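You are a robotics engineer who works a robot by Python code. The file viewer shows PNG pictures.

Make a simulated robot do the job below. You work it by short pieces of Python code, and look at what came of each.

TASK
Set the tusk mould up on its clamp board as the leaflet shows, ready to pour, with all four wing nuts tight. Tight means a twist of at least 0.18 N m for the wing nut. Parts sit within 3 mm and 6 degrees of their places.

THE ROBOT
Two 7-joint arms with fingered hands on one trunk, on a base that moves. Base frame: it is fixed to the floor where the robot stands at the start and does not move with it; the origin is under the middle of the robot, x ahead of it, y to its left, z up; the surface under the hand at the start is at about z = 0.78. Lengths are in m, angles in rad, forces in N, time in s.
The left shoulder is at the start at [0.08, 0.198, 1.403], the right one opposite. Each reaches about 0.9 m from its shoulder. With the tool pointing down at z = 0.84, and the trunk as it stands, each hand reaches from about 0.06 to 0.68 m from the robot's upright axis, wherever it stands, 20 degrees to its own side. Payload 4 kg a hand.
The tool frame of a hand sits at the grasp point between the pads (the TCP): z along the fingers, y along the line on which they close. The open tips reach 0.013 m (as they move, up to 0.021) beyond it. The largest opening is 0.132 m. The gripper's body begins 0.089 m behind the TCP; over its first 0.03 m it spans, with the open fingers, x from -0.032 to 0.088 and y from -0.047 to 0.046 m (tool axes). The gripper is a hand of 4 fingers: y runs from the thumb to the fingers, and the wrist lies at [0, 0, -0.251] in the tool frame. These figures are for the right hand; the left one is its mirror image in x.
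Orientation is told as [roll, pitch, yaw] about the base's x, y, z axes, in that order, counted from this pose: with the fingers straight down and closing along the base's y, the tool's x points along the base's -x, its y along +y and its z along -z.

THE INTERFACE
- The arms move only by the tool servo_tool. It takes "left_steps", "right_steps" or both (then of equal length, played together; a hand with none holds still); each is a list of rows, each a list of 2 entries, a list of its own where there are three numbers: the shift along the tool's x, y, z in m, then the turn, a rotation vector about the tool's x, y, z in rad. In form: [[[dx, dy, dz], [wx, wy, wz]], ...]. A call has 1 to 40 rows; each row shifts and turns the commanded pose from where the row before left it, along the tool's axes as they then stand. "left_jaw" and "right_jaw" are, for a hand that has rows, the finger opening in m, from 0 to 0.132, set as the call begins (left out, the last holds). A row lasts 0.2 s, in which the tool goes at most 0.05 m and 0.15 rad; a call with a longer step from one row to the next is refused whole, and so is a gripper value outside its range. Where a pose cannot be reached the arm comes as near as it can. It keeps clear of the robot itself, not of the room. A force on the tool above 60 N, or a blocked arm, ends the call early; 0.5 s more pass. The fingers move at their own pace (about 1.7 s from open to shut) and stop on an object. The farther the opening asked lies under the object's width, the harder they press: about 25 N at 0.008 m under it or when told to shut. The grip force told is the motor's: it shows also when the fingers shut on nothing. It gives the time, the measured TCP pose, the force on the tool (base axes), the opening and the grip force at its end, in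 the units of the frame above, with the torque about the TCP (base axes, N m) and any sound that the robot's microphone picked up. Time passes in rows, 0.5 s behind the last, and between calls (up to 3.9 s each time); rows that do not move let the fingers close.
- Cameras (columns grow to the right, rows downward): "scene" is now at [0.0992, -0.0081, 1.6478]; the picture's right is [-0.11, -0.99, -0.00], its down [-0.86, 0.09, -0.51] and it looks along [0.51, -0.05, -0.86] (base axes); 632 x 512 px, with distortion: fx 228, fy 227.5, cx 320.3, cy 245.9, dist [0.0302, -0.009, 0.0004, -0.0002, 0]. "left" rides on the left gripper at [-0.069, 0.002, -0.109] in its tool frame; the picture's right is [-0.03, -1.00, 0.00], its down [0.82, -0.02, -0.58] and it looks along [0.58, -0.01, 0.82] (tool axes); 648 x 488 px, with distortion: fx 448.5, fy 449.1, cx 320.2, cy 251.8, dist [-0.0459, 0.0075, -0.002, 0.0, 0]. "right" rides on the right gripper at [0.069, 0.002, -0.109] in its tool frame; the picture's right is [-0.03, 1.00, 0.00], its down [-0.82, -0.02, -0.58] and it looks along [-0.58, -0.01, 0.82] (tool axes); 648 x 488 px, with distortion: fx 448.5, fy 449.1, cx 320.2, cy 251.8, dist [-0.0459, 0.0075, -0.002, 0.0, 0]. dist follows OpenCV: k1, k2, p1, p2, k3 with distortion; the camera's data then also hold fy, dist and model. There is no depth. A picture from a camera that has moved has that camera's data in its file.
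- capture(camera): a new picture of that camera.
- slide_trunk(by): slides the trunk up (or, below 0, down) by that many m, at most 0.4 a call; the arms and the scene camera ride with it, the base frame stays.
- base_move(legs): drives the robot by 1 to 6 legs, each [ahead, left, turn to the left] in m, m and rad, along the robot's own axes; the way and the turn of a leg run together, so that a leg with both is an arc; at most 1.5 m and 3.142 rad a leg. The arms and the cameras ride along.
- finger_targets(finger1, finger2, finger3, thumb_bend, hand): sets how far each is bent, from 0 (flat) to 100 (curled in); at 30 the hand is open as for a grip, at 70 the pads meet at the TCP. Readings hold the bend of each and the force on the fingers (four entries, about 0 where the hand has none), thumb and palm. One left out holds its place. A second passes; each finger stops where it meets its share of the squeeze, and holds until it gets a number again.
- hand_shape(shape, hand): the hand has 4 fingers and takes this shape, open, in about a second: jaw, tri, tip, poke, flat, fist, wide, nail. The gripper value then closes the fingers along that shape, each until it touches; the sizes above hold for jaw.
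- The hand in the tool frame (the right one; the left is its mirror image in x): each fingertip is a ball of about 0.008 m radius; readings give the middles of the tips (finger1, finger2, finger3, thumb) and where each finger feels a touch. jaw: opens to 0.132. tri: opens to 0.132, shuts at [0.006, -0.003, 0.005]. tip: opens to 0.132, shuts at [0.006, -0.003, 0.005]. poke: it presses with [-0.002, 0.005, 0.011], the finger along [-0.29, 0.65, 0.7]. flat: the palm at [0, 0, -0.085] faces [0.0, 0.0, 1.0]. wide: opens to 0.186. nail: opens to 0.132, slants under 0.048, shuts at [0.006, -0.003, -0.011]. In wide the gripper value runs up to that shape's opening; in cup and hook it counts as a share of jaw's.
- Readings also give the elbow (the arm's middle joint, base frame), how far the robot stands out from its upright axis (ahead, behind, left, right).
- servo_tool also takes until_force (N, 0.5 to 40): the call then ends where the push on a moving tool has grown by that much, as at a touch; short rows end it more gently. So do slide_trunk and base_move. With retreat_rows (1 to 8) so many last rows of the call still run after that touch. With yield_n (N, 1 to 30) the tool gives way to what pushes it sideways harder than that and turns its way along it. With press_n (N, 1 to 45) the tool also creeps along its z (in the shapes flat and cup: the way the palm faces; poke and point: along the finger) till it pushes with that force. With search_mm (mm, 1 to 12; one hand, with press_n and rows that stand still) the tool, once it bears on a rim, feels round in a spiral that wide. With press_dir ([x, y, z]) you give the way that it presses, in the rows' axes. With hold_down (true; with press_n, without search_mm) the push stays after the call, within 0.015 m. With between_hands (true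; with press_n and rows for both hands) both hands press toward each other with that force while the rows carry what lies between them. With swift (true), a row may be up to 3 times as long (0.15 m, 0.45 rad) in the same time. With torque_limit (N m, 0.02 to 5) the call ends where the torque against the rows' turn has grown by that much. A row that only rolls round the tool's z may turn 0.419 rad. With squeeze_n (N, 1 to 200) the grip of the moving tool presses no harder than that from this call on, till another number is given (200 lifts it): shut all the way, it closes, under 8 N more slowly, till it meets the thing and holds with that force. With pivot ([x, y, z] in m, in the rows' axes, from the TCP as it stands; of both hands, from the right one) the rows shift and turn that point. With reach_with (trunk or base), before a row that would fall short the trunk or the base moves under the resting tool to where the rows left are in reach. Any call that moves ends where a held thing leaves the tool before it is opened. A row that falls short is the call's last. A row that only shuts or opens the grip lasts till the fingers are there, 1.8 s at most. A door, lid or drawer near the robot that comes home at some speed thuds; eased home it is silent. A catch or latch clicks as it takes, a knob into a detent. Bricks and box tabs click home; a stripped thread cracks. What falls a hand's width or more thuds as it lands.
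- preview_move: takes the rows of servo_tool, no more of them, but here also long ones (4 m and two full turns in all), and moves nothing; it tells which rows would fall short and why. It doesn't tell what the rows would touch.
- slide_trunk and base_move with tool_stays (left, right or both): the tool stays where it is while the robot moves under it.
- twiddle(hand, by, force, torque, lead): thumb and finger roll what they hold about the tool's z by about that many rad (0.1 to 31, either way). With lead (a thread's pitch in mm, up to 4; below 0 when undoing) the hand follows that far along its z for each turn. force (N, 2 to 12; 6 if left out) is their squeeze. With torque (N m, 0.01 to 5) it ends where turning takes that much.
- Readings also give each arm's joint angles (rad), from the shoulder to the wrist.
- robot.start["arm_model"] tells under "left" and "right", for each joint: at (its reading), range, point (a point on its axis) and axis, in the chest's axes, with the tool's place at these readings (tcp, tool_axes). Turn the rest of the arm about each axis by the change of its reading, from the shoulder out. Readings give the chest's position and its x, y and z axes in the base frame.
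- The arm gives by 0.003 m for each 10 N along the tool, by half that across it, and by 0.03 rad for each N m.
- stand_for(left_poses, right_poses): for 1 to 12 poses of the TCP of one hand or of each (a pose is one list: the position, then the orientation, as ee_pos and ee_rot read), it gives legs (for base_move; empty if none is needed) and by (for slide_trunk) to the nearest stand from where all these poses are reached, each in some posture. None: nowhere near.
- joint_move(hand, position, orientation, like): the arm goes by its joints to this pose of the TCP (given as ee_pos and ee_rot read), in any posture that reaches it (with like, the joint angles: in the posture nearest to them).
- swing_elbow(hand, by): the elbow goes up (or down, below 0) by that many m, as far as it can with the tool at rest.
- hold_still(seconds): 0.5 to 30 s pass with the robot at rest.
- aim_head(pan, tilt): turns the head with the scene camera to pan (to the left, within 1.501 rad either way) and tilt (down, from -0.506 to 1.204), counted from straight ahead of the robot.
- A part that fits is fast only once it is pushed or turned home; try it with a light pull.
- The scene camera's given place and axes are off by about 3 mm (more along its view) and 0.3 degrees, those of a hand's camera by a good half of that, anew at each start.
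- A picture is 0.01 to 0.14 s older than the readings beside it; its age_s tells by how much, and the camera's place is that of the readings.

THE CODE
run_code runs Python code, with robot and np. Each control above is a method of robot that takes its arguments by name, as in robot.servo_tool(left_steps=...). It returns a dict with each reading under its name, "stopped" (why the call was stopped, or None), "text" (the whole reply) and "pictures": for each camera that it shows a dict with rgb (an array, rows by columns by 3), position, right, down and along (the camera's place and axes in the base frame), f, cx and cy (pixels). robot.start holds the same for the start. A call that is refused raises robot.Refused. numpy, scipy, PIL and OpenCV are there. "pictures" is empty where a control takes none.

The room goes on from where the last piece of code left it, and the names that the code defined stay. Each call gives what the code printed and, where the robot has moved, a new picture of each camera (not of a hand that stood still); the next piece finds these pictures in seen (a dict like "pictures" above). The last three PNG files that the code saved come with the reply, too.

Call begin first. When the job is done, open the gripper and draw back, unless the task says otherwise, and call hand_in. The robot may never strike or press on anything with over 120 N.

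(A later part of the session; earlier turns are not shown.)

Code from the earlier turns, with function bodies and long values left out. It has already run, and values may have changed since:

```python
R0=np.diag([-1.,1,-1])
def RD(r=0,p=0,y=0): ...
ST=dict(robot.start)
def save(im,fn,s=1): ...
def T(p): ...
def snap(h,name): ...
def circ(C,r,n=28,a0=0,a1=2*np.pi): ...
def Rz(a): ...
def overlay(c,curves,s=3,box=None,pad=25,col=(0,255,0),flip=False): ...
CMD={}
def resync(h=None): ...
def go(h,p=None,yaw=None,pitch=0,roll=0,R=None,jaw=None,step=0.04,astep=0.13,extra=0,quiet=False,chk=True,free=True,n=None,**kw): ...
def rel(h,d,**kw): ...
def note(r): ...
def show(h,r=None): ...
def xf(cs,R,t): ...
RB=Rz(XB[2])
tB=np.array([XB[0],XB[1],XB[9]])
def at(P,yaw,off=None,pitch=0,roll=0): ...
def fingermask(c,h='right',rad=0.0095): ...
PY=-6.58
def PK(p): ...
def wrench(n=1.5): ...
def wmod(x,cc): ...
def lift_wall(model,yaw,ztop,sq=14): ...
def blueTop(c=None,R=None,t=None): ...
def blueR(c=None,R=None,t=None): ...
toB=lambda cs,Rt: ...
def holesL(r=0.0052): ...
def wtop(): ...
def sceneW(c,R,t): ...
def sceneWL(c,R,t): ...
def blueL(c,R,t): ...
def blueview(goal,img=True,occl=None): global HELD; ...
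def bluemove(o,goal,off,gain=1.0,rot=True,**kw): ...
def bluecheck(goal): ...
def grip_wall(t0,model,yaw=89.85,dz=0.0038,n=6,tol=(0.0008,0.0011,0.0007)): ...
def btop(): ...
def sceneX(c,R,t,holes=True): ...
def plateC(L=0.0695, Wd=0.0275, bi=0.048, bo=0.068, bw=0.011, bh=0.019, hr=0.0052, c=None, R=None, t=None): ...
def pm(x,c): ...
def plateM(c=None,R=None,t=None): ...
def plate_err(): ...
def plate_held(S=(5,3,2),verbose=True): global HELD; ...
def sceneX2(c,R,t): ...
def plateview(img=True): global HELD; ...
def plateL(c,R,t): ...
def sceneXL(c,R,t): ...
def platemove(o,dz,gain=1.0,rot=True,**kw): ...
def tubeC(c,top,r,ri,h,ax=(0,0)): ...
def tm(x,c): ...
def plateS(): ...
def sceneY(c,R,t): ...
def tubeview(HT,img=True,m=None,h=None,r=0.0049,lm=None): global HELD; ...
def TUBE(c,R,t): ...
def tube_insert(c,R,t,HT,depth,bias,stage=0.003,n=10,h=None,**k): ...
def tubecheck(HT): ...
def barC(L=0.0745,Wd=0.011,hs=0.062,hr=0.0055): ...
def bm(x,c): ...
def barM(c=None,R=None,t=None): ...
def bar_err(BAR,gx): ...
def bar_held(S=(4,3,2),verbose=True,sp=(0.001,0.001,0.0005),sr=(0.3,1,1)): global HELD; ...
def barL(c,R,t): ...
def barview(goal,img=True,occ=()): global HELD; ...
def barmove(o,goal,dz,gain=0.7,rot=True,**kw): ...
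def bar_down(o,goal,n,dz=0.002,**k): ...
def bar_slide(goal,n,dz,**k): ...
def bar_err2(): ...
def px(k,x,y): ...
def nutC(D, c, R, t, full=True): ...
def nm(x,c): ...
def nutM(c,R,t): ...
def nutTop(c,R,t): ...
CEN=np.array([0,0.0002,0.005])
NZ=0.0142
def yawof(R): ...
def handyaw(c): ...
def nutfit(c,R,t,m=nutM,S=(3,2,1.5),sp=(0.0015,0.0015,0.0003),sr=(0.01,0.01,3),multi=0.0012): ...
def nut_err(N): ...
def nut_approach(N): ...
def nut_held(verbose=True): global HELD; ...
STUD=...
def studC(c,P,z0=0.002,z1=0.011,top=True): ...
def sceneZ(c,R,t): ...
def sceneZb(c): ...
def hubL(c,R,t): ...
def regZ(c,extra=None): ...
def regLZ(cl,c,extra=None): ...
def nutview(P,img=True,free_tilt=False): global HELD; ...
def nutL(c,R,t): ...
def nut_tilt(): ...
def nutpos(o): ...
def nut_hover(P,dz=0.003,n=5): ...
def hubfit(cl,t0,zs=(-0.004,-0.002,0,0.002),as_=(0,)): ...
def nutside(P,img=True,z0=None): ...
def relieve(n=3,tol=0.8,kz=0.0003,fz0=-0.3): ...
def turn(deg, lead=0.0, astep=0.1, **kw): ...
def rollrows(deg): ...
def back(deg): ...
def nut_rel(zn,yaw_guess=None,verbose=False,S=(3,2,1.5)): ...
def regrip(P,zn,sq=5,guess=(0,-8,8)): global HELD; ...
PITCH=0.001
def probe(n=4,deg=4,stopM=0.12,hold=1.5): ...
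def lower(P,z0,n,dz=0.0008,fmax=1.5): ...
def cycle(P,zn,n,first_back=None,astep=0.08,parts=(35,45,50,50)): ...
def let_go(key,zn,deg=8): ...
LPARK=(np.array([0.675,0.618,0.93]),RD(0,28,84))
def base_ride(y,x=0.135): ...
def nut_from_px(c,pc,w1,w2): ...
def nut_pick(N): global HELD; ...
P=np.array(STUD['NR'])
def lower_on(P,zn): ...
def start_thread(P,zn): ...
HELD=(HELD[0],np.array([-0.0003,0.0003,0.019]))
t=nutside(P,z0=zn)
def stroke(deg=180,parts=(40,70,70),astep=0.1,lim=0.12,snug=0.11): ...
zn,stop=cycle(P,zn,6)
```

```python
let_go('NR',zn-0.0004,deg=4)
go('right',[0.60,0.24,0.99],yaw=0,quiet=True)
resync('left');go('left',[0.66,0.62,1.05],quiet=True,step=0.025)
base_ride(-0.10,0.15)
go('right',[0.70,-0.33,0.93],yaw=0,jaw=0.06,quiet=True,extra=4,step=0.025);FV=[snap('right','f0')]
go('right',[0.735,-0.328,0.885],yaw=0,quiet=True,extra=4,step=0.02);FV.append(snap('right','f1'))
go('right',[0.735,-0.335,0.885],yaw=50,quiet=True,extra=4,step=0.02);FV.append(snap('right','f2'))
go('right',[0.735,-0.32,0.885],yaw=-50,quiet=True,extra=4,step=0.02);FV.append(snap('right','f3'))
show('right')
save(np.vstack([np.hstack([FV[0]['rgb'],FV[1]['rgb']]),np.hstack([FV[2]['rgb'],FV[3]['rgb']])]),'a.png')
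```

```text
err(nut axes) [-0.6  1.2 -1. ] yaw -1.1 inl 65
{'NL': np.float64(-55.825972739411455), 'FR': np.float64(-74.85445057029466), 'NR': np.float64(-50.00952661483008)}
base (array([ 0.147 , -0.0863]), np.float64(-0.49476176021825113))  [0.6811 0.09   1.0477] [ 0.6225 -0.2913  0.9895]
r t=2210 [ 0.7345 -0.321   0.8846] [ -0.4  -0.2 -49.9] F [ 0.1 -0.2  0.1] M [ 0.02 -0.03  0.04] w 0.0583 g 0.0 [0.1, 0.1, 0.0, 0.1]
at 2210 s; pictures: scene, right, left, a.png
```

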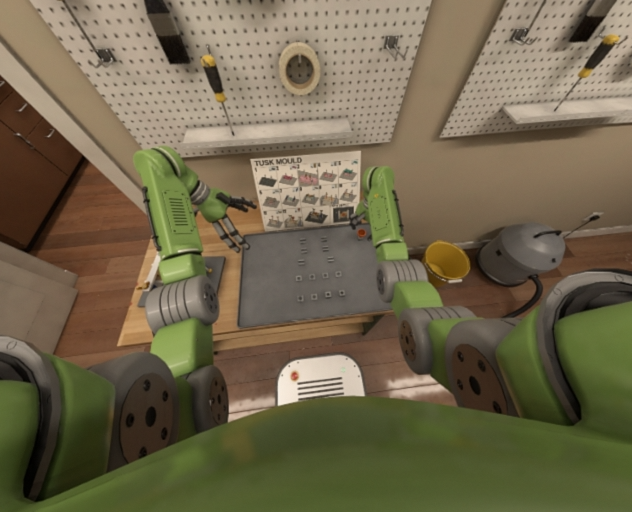

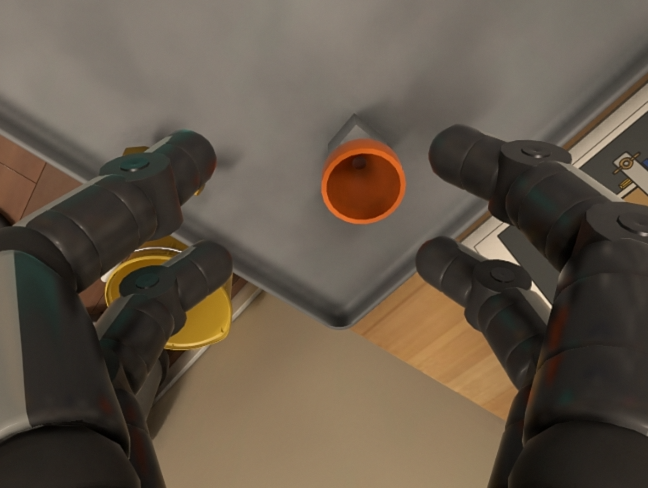

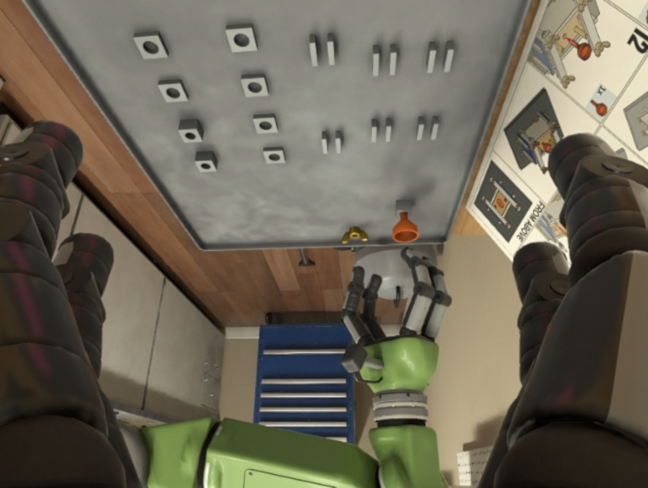

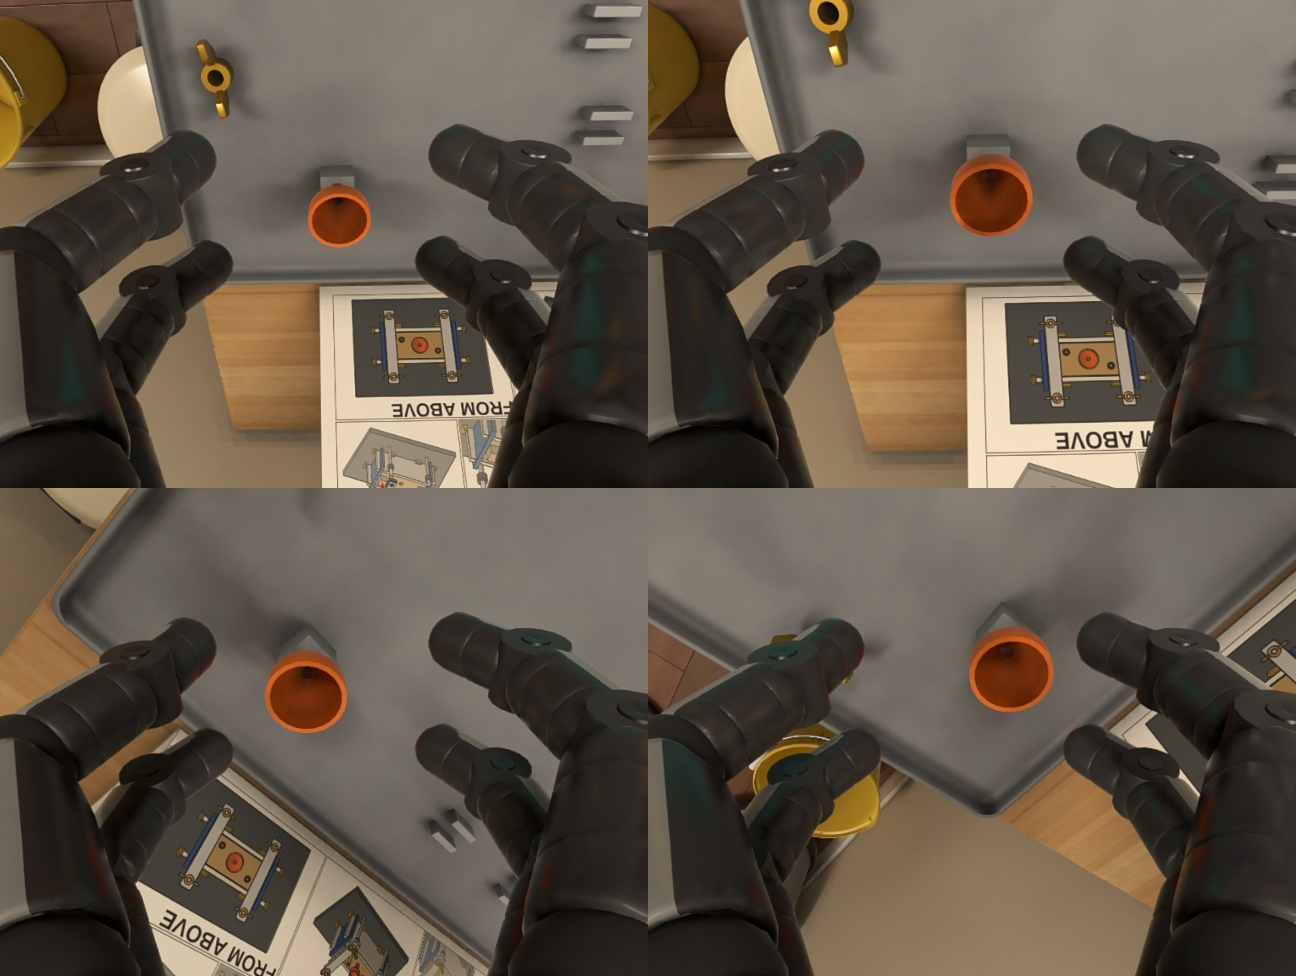

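```python
c=FV[0];c['mask']=fingermask(c,rad=0.0085);N4=nut_from_px(c,(216,77),(204,44),(224,114))
def nut_approach(N,jaw=0.02):
    yaw=yawof(N[0]);a=at(N[1]+[0,0,NZ+0.022],yaw,off=CEN)
    go('right',[a['p'][0],a['p'][1],max(CMD['right'][0][2],0.84)],R=a['R'],jaw=jaw,quiet=True);go('right',a['p'],step=0.012,extra=3,quiet=True)
    c,R,t,e,dy=nut_err(N);N=(R,t)
    go('right',CMD['right'][0]+e*[0.8,0.8,0.5],R=Rz(dy)@CMD['right'][1],step=0.004,extra=2,until_force=3,quiet=True)
    c,R,t,e,dy=nut_err(N);N=(R,t)
    go('right',CMD['right'][0]+e*[0.7,0.7,1]+[0,0,0.002],step=0.003,extra=2,until_force=3,quiet=True)
    for i in range(7):
        c,R,t,e,dy=nut_err(N);N=(R,t);en=R.T@e
        if abs(en[0])<0.0005 and abs(en[1])<0.0008 and abs(en[2])<0.0008: break
        rel('right',e*0.55,extra=2,quiet=True,free=False)
    save(overlay(c,xf(nutM(c,R,t),R,t),4,box=[220,100,430,310]),'a.png');return N
go('right',[0.69,-0.387,0.89],yaw=9.6,jaw=0.013,quiet=True,extra=3,step=0.02)
N=nut_approach(N4,0.013);show('right');print(ST['right_joint angles'])
```

```text
[ 0.6893 -0.3863  0.7835] 9.71948052440887 96
t [ 0.6886 -0.3856  0.7835] err(nut axes) [ -0.4   1.1 -20.2] yaw 0.7 inl 68
t [ 0.6893 -0.3868  0.7835] err(nut axes) [  0.2   0.1 -10.4] yaw -0.3 inl 66
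t [ 0.6893 -0.3863  0.7835] err(nut axes) [ 0.1 -1.4 -0.5] yaw 0.1 inl 65
t [ 0.6891 -0.3874  0.7835] err(nut axes) [-0.4 -0.2 -1.4] yaw -0.7 inl 66
t [ 0.6887 -0.3865  0.7849] err(nut axes) [-0.3 -0.4 -0.9] yaw -1.0 inl 69
t [ 0.689  -0.3873  0.7849] err(nut axes) [ 0.7  0.4 -0.9] yaw -0.7 inl 67
t [ 0.6881 -0.3866  0.7849] err(nut axes) [-0.6  0.6  0.4] yaw -0.4 inl 69
t [ 0.6882 -0.3866  0.7848] err(nut axes) [-0.5  0.6  0.4] yaw -0.3 inl 69
t [ 0.6883 -0.3868  0.7849] err(nut axes) [ 0.3 -0.7 -0.1] yaw 0.3 inl 65
r t=2222 [ 0.688  -0.3867  0.8025] [-0.2  0.3 10.1] F [ 0.1 -0.9 -0.1] M [-0.02 -0.    0.  ] w 0.0115 g 0.3 [0.0, 0.1, 0.0, 0.0] 
[0.204, 0.243, 0.353, 1.016, 2.492, 1.967, 0.538]
at 2222 s; pictures: scene, right, a.png
```

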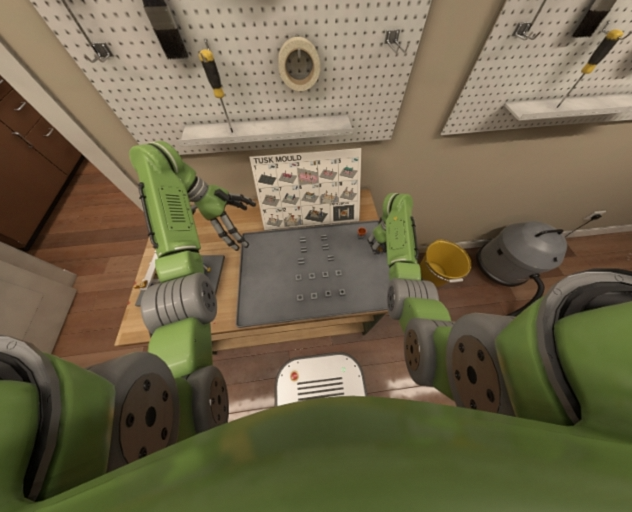

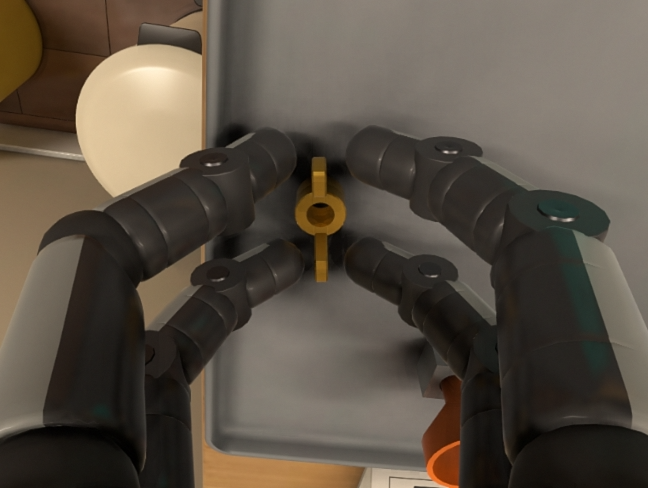

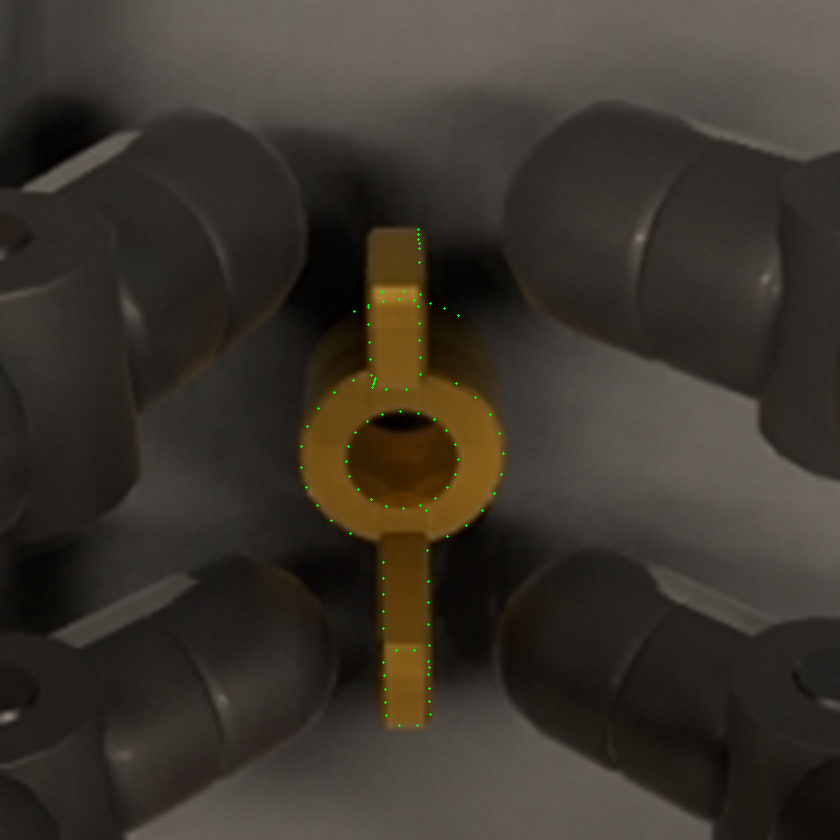

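```python
nut_pick(N)
```

```text
r t=2224 [ 0.688  -0.3867  0.8024] [-0.2  0.3 10.1] F [ 0.1  0.1 -0.1] M [ 0.    0.03 -0.02] w 0.0 g 6.1 [6.3, 5.7, 5.6, 6.4] 
t [ 0.6885 -0.386   0.7849] err(nut axes) [0.6 0.1 0. ] yaw -2.6 inl 43
[-0.6549  0.3069 19.1616]
r t=2226 [ 0.6875 -0.3848  0.8422] [-0.2  0.3 10.1] F [-0.1 -0.5  0.2] M [-0.01  0.02  0.05] w 0.0 g 6.1 [6.3, 5.7, 5.6, 6.5] 
held [-0.7  0.3 19.1] tilt [-0.5  0.2] inl 45 [6.3, 5.7, 5.6, 0.1, 6.5, 0.0]
at 2227 s; pictures: scene, right, a.png
```

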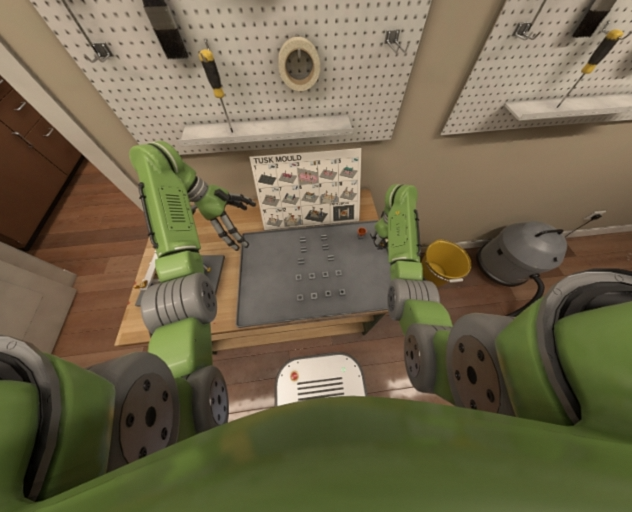

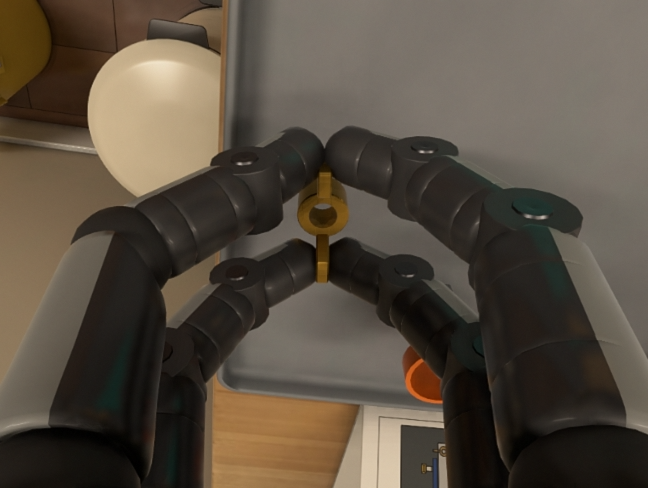

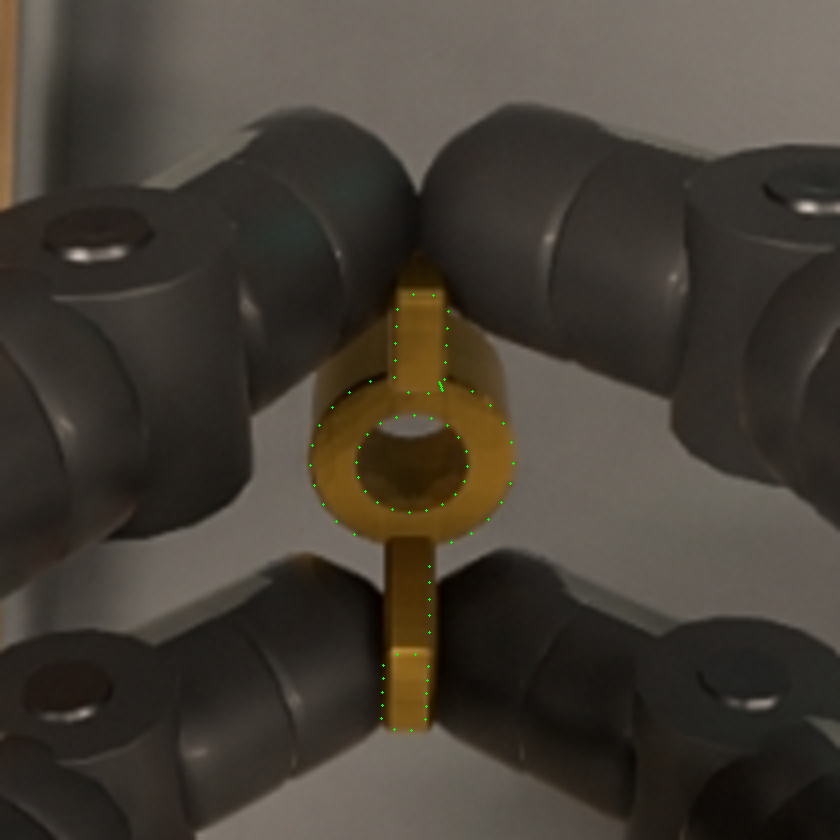

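```python
HELD=(RD(0,0,0).T@Rz(-2.6),np.array([-0.0006,0.0003,0.0191]))
rel('right',[0,0,0.07],quiet=True,step=0.02)
go('right',[0.64,-0.28,0.99],yaw=PY,quiet=True,step=0.025)
base_ride(0.55,0.165)
go('left',[0.675,0.622,1.04],R=LPARK[1],quiet=True,step=0.025);go('left',LPARK[0]+[0,0.004,0],step=0.02,extra=2)
P=np.array(STUD['FL']);go('right',**at(P+[0,0,0.048],PY,off=HELD[1]),quiet=True,extra=3,step=0.025)
show('right');print(ST['right_joint angles'],ST.get("right joints allow a turn about the tool's z of"))
o=nutview(P)
c=o[0]
save(overlay(c,xf(sceneZ(c,RB,tB),RB,tB)+[circ(P,0.003,16),circ(STUD['FR'],0.003,16)],2,box=[0,0,648,400]),'b.png')
```

```text
base (array([0.1667, 0.5505]), np.float64(0.42197071199106523))  [0.6966 0.7345 1.0501] [0.659  0.3657 0.9892]
l t=2237 [0.6748 0.622  0.9316] [ 0.2 27.9 84.2] F [-0.8  0.9 -0.2] M [ 0.02  0.01 -0.03] w 0.1319 g 0.0 [0.0, 0.0, 0.1, 0.1] 
r t=2239 [0.712  0.4405 0.9638] [-0.2 -0.1 -6.7] F [ 0.1 -0.4 -0.2] M [-0.06 -0.   -0.02] w 0.0 g 5.8 [5.2, 5.7, 5.9, 5.2] 
[-0.178, 0.098, 0.843, 1.014, 2.112, 2.552, 0.846] [2.443, -4.189]
right [-2.7  0.8 49.3] left [-0.5  1.1 47.8] hp [-0.8  0.1 19.1] inl 34
at 2239 s; pictures: scene, right, left, a.png, b.png
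```

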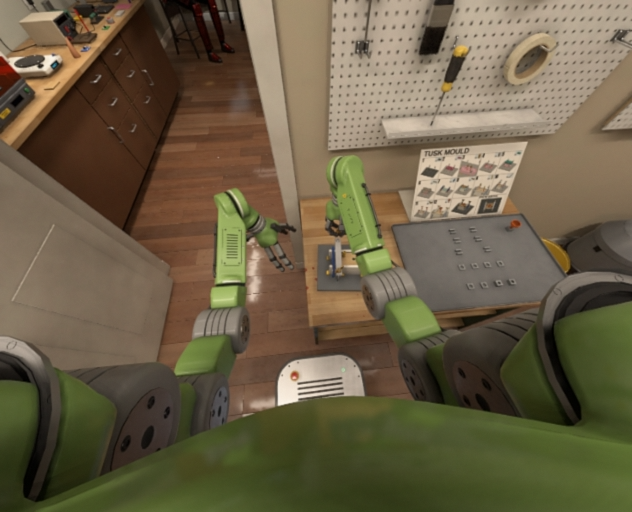

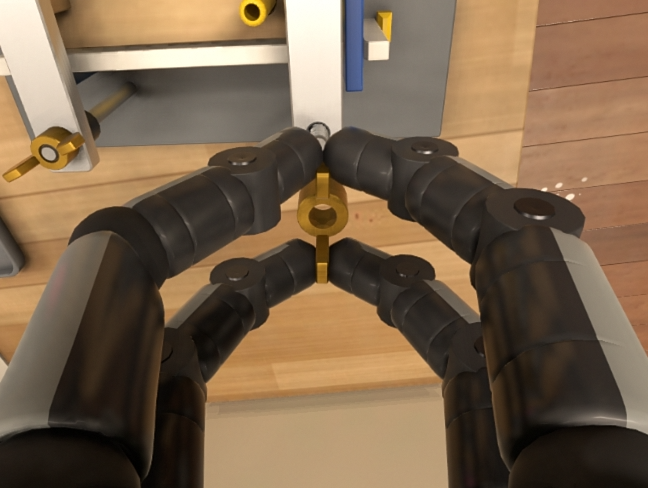

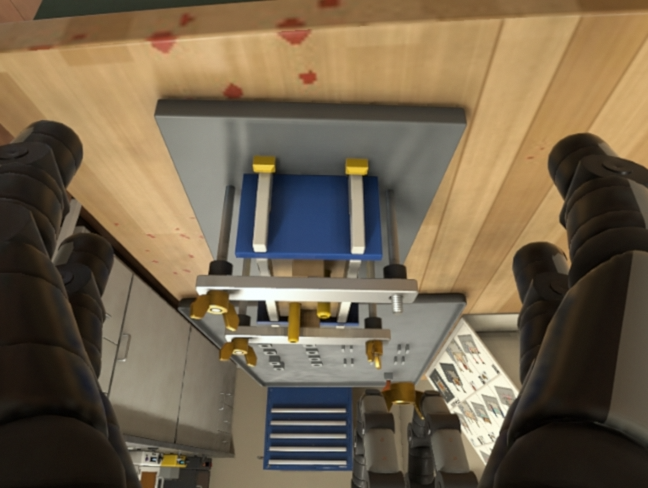

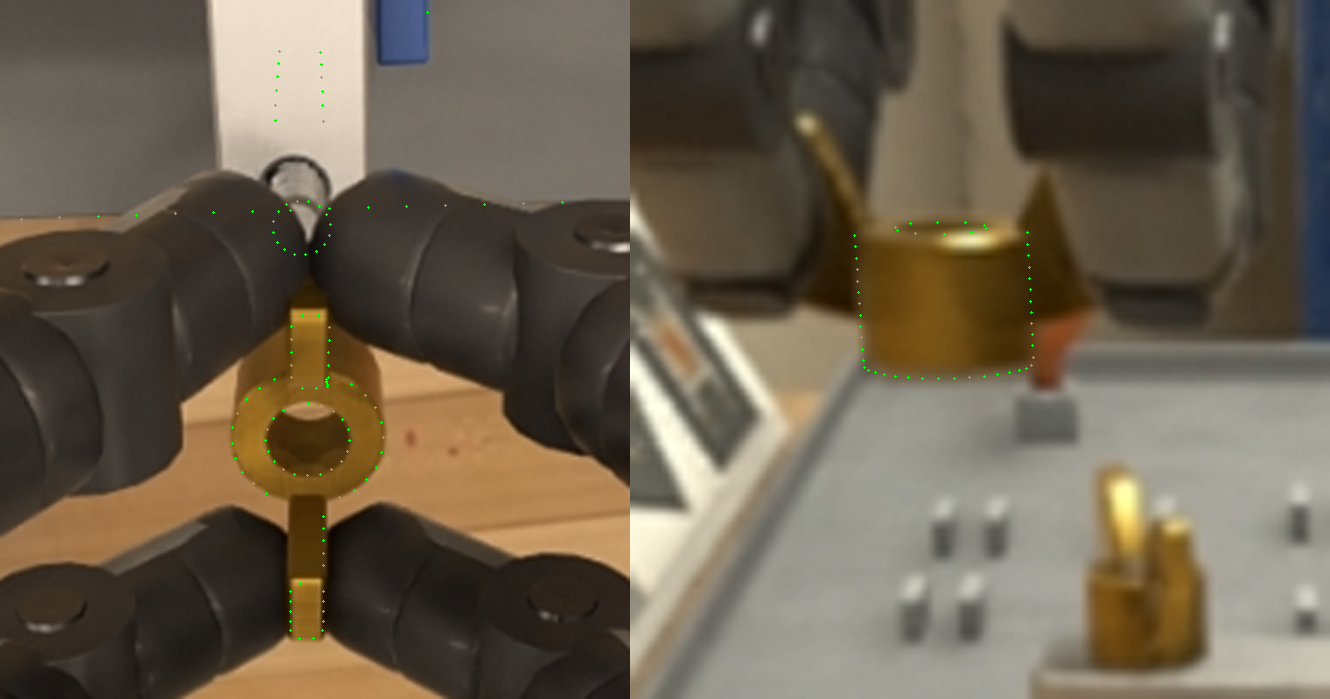

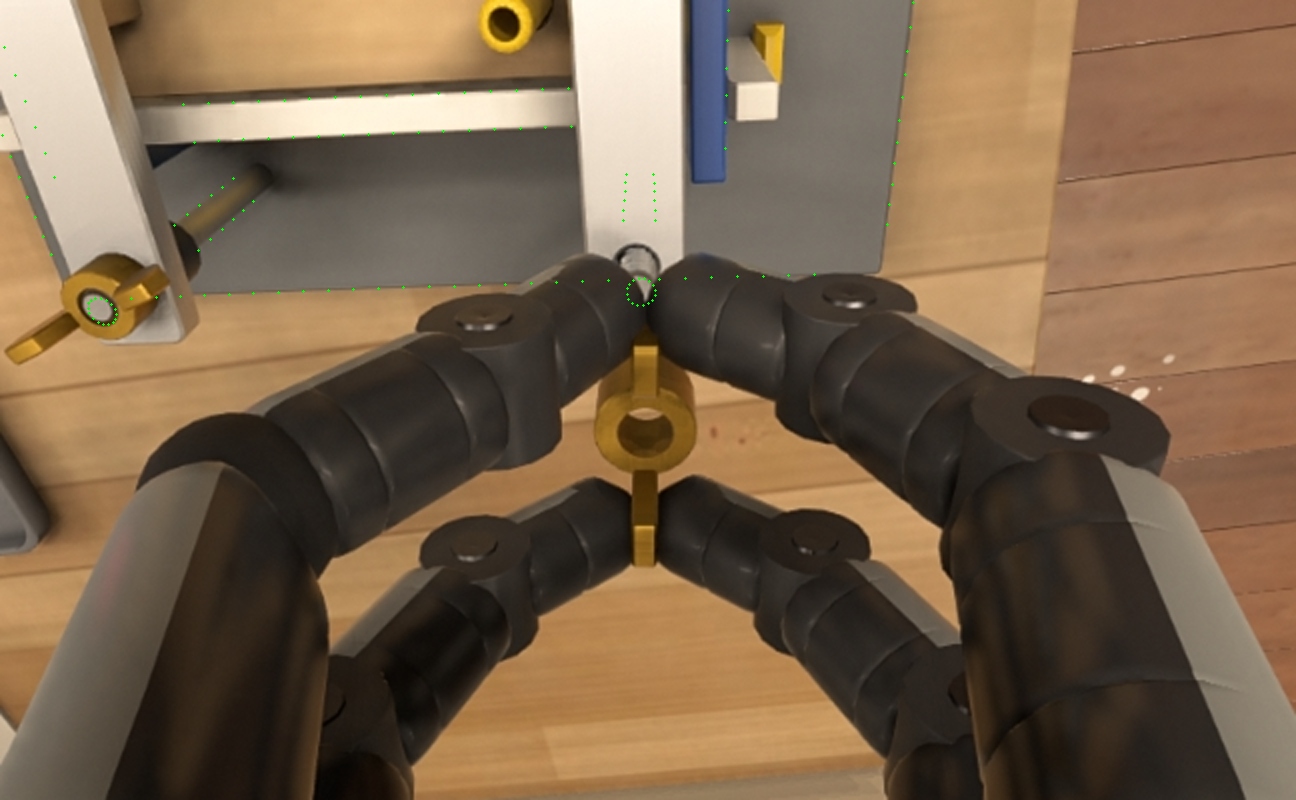

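```python
P=np.array(STUD['FL'])+RB@[0,-0.0002,0]
rel('right',RB@[0.0005,-0.001,-0.035],step=0.008,extra=2,quiet=True)
o=nut_hover(P);show('right')
```

```text
right [ 0.2 -1.2 12.6] left [ 1.8 -1.  11.6] hp [-0.8  0.1 19.1] inl 35
right [-2.   0.3  5.2] left [-0.4  0.5  4. ] hp [-0.8  0.1 19.1] inl 39
right [-1.8 -0.1  3.9] left [-0.2  0.1  2.6] hp [-0.8  0.3 19.1] inl 45
right [-0.7  0.2  3.8] left [0.8 0.4 2.8] hp [-0.8  0.3 19.1] inl 44
right [-0.7  0.5  4.1] left [0.8 0.7 3. ] hp [-0.8  0.3 19.1] inl 44
right [-0.8  0.5  4.1] left [0.8 0.6 2.9] hp [-0.7  0.3 19.1] inl 40
r t=2245 [0.7125 0.4397 0.9196] [-0.2 -0.1 -6.7] F [0.1 0.8 0.1] M [-0.04 -0.02 -0.02] w 0.0 g 5.4 [5.4, 5.5, 5.5, 5.1]
at 2245 s; pictures: scene, right, a.png
```

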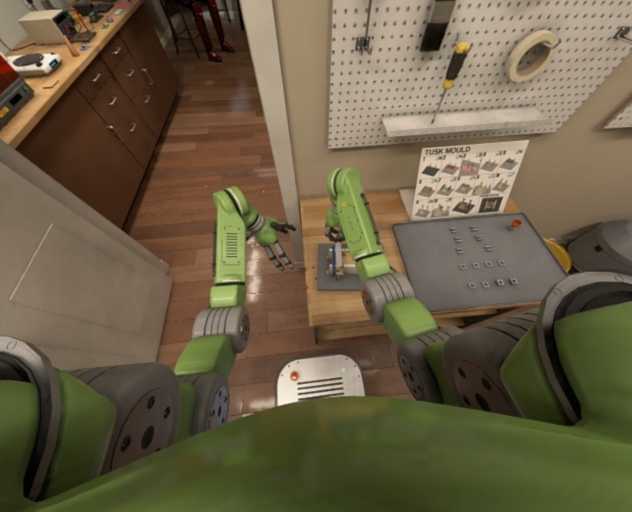

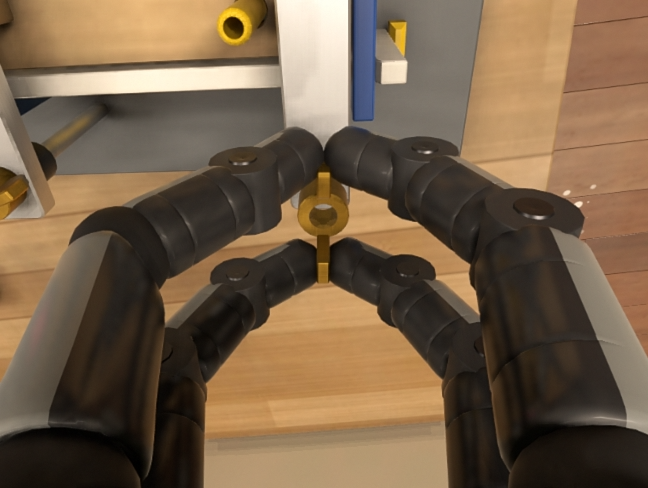

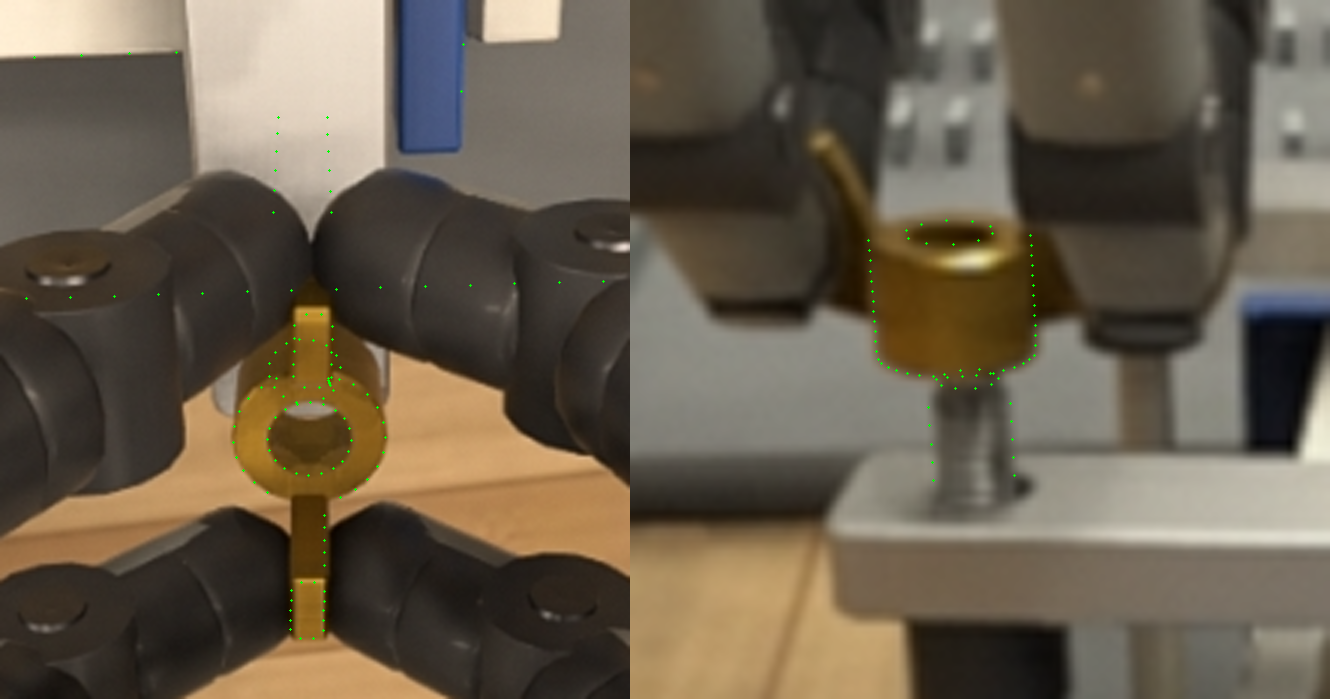

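```python
rel('right',[0,0,-0.0012],step=0.0007,extra=2,quiet=True,free=False);o=nutview(P)
```

```text
right [-1.  -0.2  2.7] left [ 0.5 -0.   1.8] hp [-0.7  0.3 19.1] inl 43
at 2246 s; pictures: scene, a.png
```

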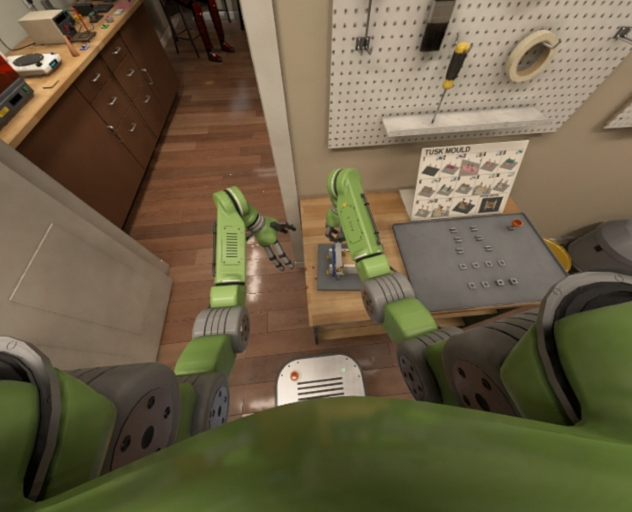

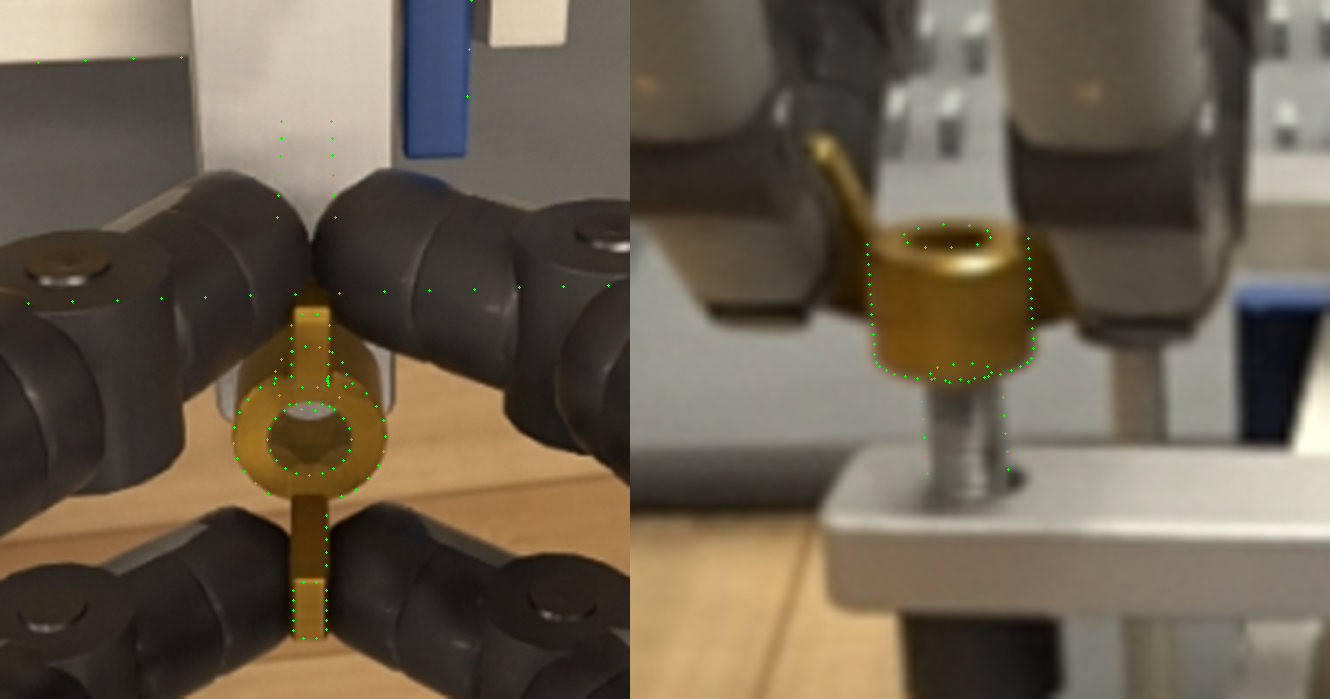

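```python
zn=lower_on(P,P[2]+0.0018)
```

```text
nut rel stud top [ 0.3  0.  -0.2] tcp z 0.9177 cmd z 0.9174 yaw -7.0
   F [-0.2 -0.3 -0.2] M [ 0.009  0.003 -0.02 ] 
nut rel stud top [ 0.3  0.  -0.6] tcp z 0.9172 cmd z 0.9166 yaw -7.0
   F [-0.3 -0.6  0.1] M [0.041 0.004 0.02 ] 
nut rel stud top [ 0.2  0.  -1.5] tcp z 0.9166 cmd z 0.9158 yaw -7.0
   F [-0.4 -0.9 -0.4] M [-0.007  0.019 -0.02 ] 
nut rel stud top [ 0.3  0.  -2. ] tcp z 0.9148 cmd z 0.915 yaw -7.0
   F [-0.2  0.1  0. ] M [-0.042  0.027  0.01 ] 
nut rel stud top [ 0.2  0.  -3.3] tcp z 0.913 cmd z 0.9142 yaw -7.0
   F [-0.2  0.2 -0.4] M [-0.063 -0.002  0.   ] 
nut rel stud top [ 0.4  0.  -3.3] tcp z 0.9131 cmd z 0.9134 yaw -7.0
   F [ 0.2 -0.1 -0.5] M [-0.038  0.018 -0.02 ] 
nut rel stud top [ 0.5  0.1 -4.3] tcp z 0.9125 cmd z 0.9126 yaw -7.0
   F [ 0.1 -0.  -0.3] M [ 0.009  0.035 -0.02 ] 
nut rel stud top [ 0.3  0.  -5.3] tcp z 0.9114 cmd z 0.9118 yaw -7.0
   F [-0.6 -0.3 -0.3] M [ 0.006  0.013 -0.01 ] 
nut rel stud top [-0.3 -0.  -5.5] tcp z 0.9108 cmd z 0.9111 yaw -7.0
   F [ 1.2  0.4 -0.1] M [-0.005 -0.044 -0.01 ] 
nut rel stud top [-0.1 -0.  -6.7] tcp z 0.9105 cmd z 0.9103 yaw -7.0
   F [ 0.6 -0.4 -0.2] M [0.015 0.016 0.   ]
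at 2268 s; pictures: scene, right, a.png
```

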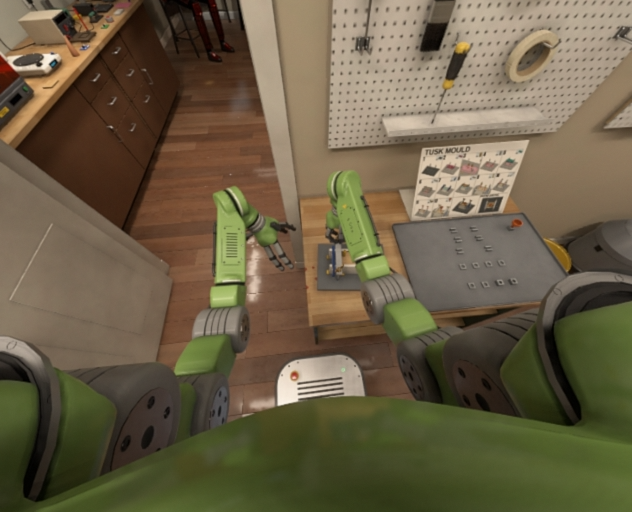

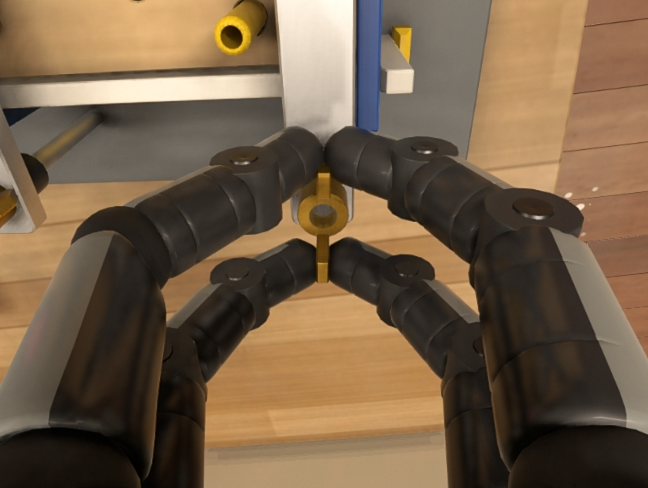

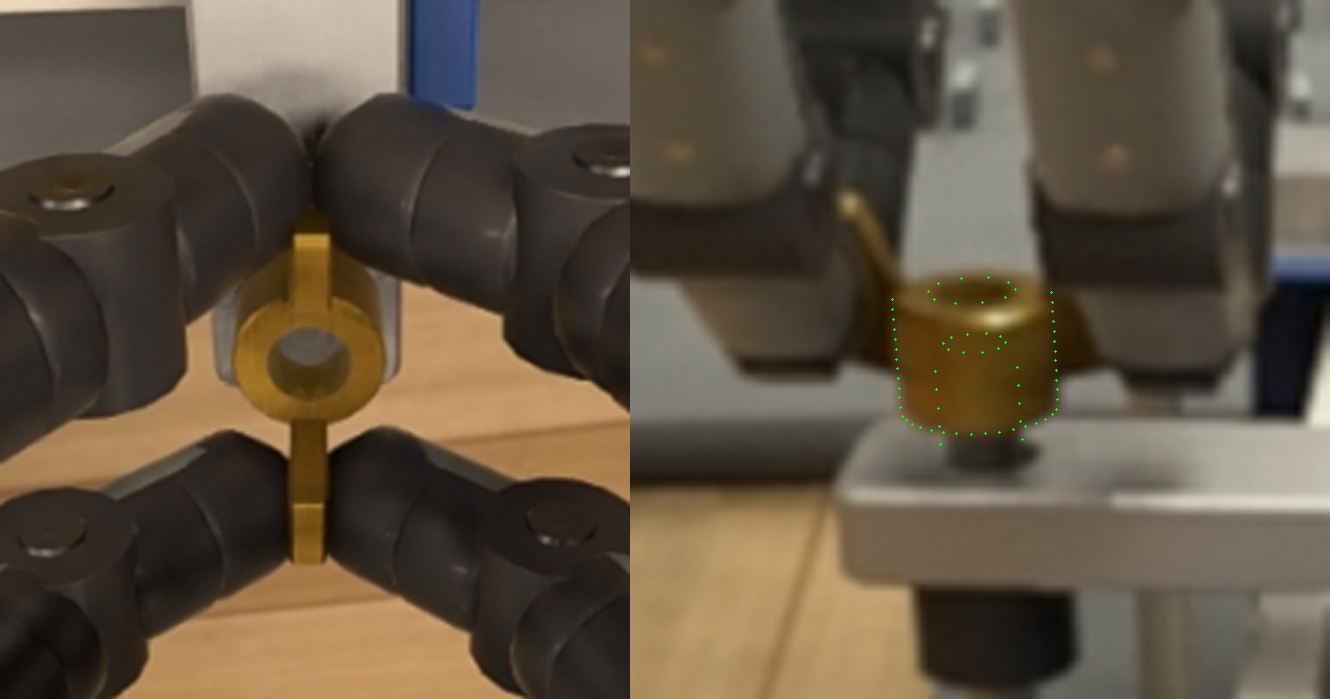

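```python
HELD=(HELD[0],np.array([-0.0012,0.0003,0.019]))
d=start_thread(P,zn);t=nutside(P,z0=zn)
print(ST.get("right joints allow a turn about the tool's z of"),ST['right_joint angles'])
```

```text
(array([ 0.0401, -0.6664,  0.01  ]), array([0.0026, 0.0222, 0.01  ]))
(array([ 2.4469, -0.9937,  1.59  ]), array([0.0239, 0.0513, 0.01  ]))
  turned 20 F [0.  0.9 1.7] Mz 0.05 
  turned 40 F [ 0.7 -0.8 -0.4] Mz 0.03 
  turned 60 F [ 0.4 -0.4 -1. ] Mz 0.05 
  turned 80 F [ 3.1  2.3 -0.3] Mz 0.05 
  turned 100 F [ 1.6  0.9 -2.5] Mz 0.03 
pull [ 0.7 -0.7 -0.4] [-0.1 -0.6 -2.9] 0.0002
(array([ 1.9419, -0.8049, -0.46  ]), array([0.0094, 0.0034, 0.02  ]))
nut rel stud top [ 0.   0.  -6.7] tcp z 0.9112 cmd z 0.9098 yaw -107.0
[0.349, -5.934] [-0.175, 0.264, 0.386, 1.272, 2.169, 2.485, 2.644]
at 2290 s; pictures: scene, right, a.png
```

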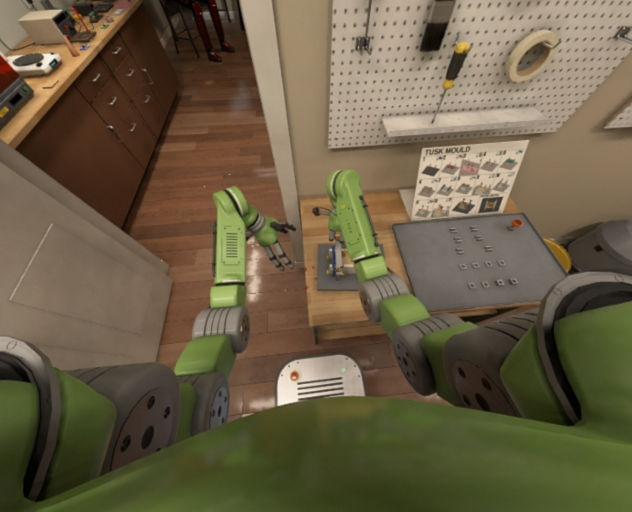

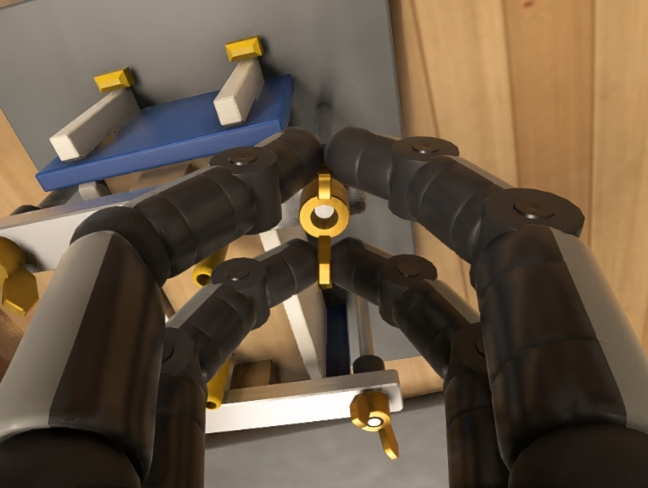

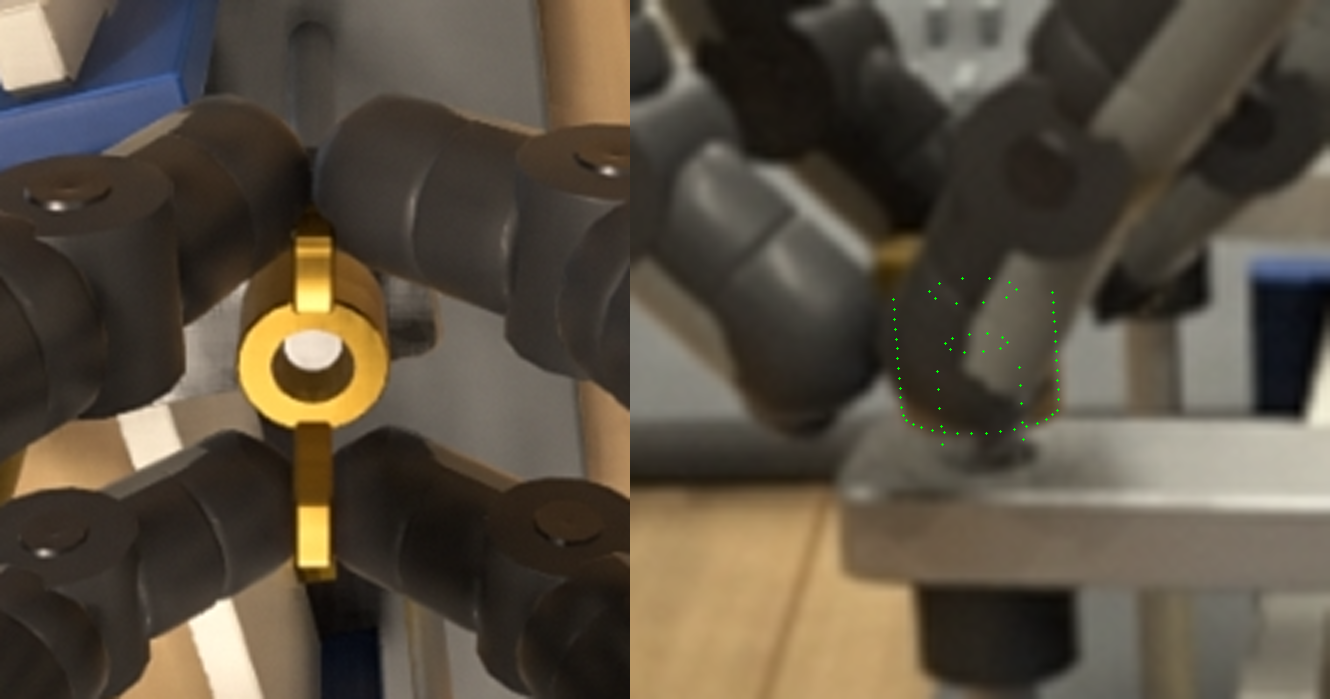

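```python
zn,stop=cycle(P,t[2],5); print(stop)
```

```text
nut rel stud top [-0.1 -0.  -7. ] tcp z 0.9107 cmd z 0.9107 yaw 73.0
  grip: tries 2 err [-0.2  0.  -0.7] dy 0.1 [4.7, 4.3, 4.0] 5.1 F [0.5 1.2 0.2] w 0.0
  turned 35 F [-0.1 -0.9 -0.2] Mz 0.04 
  turned 80 F [-0.4 -1.   0.1] Mz 0.03 
  turned 130 F [-0.9 -0.7 -0. ] Mz 0.04 
  turned 180 F [-3.4 -1.2 -0.4] Mz 0.03 
nut rel stud top [-0.1 -0.  -7.6] tcp z 0.9101 cmd z 0.9101 yaw 73.0
  grip: tries 3 err [-0.3 -0.6 -0.9] dy 0.2 [4.2, 4.8, 5.8] 4.2 F [1.2 1.2 0.2] w 0.0002
  turned 35 F [-0.6  1.9  1.6] Mz 0.02 
  turned 80 F [-2.8  0.3  0.6] Mz 0.02 
  turned 130 F [-2.9  2.1  0.2] Mz 0.08 
  turned 180 F [-3.3  3.5  0. ] Mz 0.07 
nut rel stud top [-0.1 -0.  -8.4] tcp z 0.9096 cmd z 0.9096 yaw 71.0
  grip: tries 2 err [ 0.1  0.4 -0.1] dy 0.1 [5.2, 4.3, 4.5] 4.5 F [-0.2 -0.6  0.4] w 0.0
  turned 35 F [3.  1.4 1. ] Mz 0.04 
  turned 80 F [3.1 0.1 0. ] Mz 0.02 
  turned 130 F [-1.4 -0.8  0.1] Mz 0.02 
  turned 180 F [-1.2  0.   0. ] Mz 0.02 
nut rel stud top [-0.1 -0.  -9.2] tcp z 0.9075 cmd z 0.9075 yaw 74.0
  grip: tries 0 err [-0.6 -0.7 -0.9] dy 0.9 [3.9, 4.6, 4.7] 4.2 F [ 0.5 -0.7  0.4] w 0.0019
  turned 35 F [-5.2  0.8 -0.2] Mz 0.01 
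  turned 80 F [-5.4  1.3 -0.3] Mz 0.02 
  turned 130 F [-2.1  3.2  0.4] Mz 0.0 
  turned 180 F [ 2.8  2.7 -0.4] Mz 0.04 
nut rel stud top [-0.1 -0.  -9.6] tcp z 0.9089 cmd z 0.9089 yaw 74.0
  grip: tries 4 err [ 0.2 -0.3  0.1] dy -0.5 [4.2, 5.0, 5.7] 3.3 F [-0.6 -1.1  0.5] w 0.0016
  turned 35 F [-0.2 -1.3  0. ] Mz 0.0 
  turned 80 F [-2.8 -0.9  0. ] Mz 0.04 
  turned 130 F [-2.5 -0.5  0.2] Mz 0.0 
  turned 180 F [-0.6  2.1  0.5] Mz 0.04 
False
at 2408 s; pictures: scene, right, a.png, b.png
```

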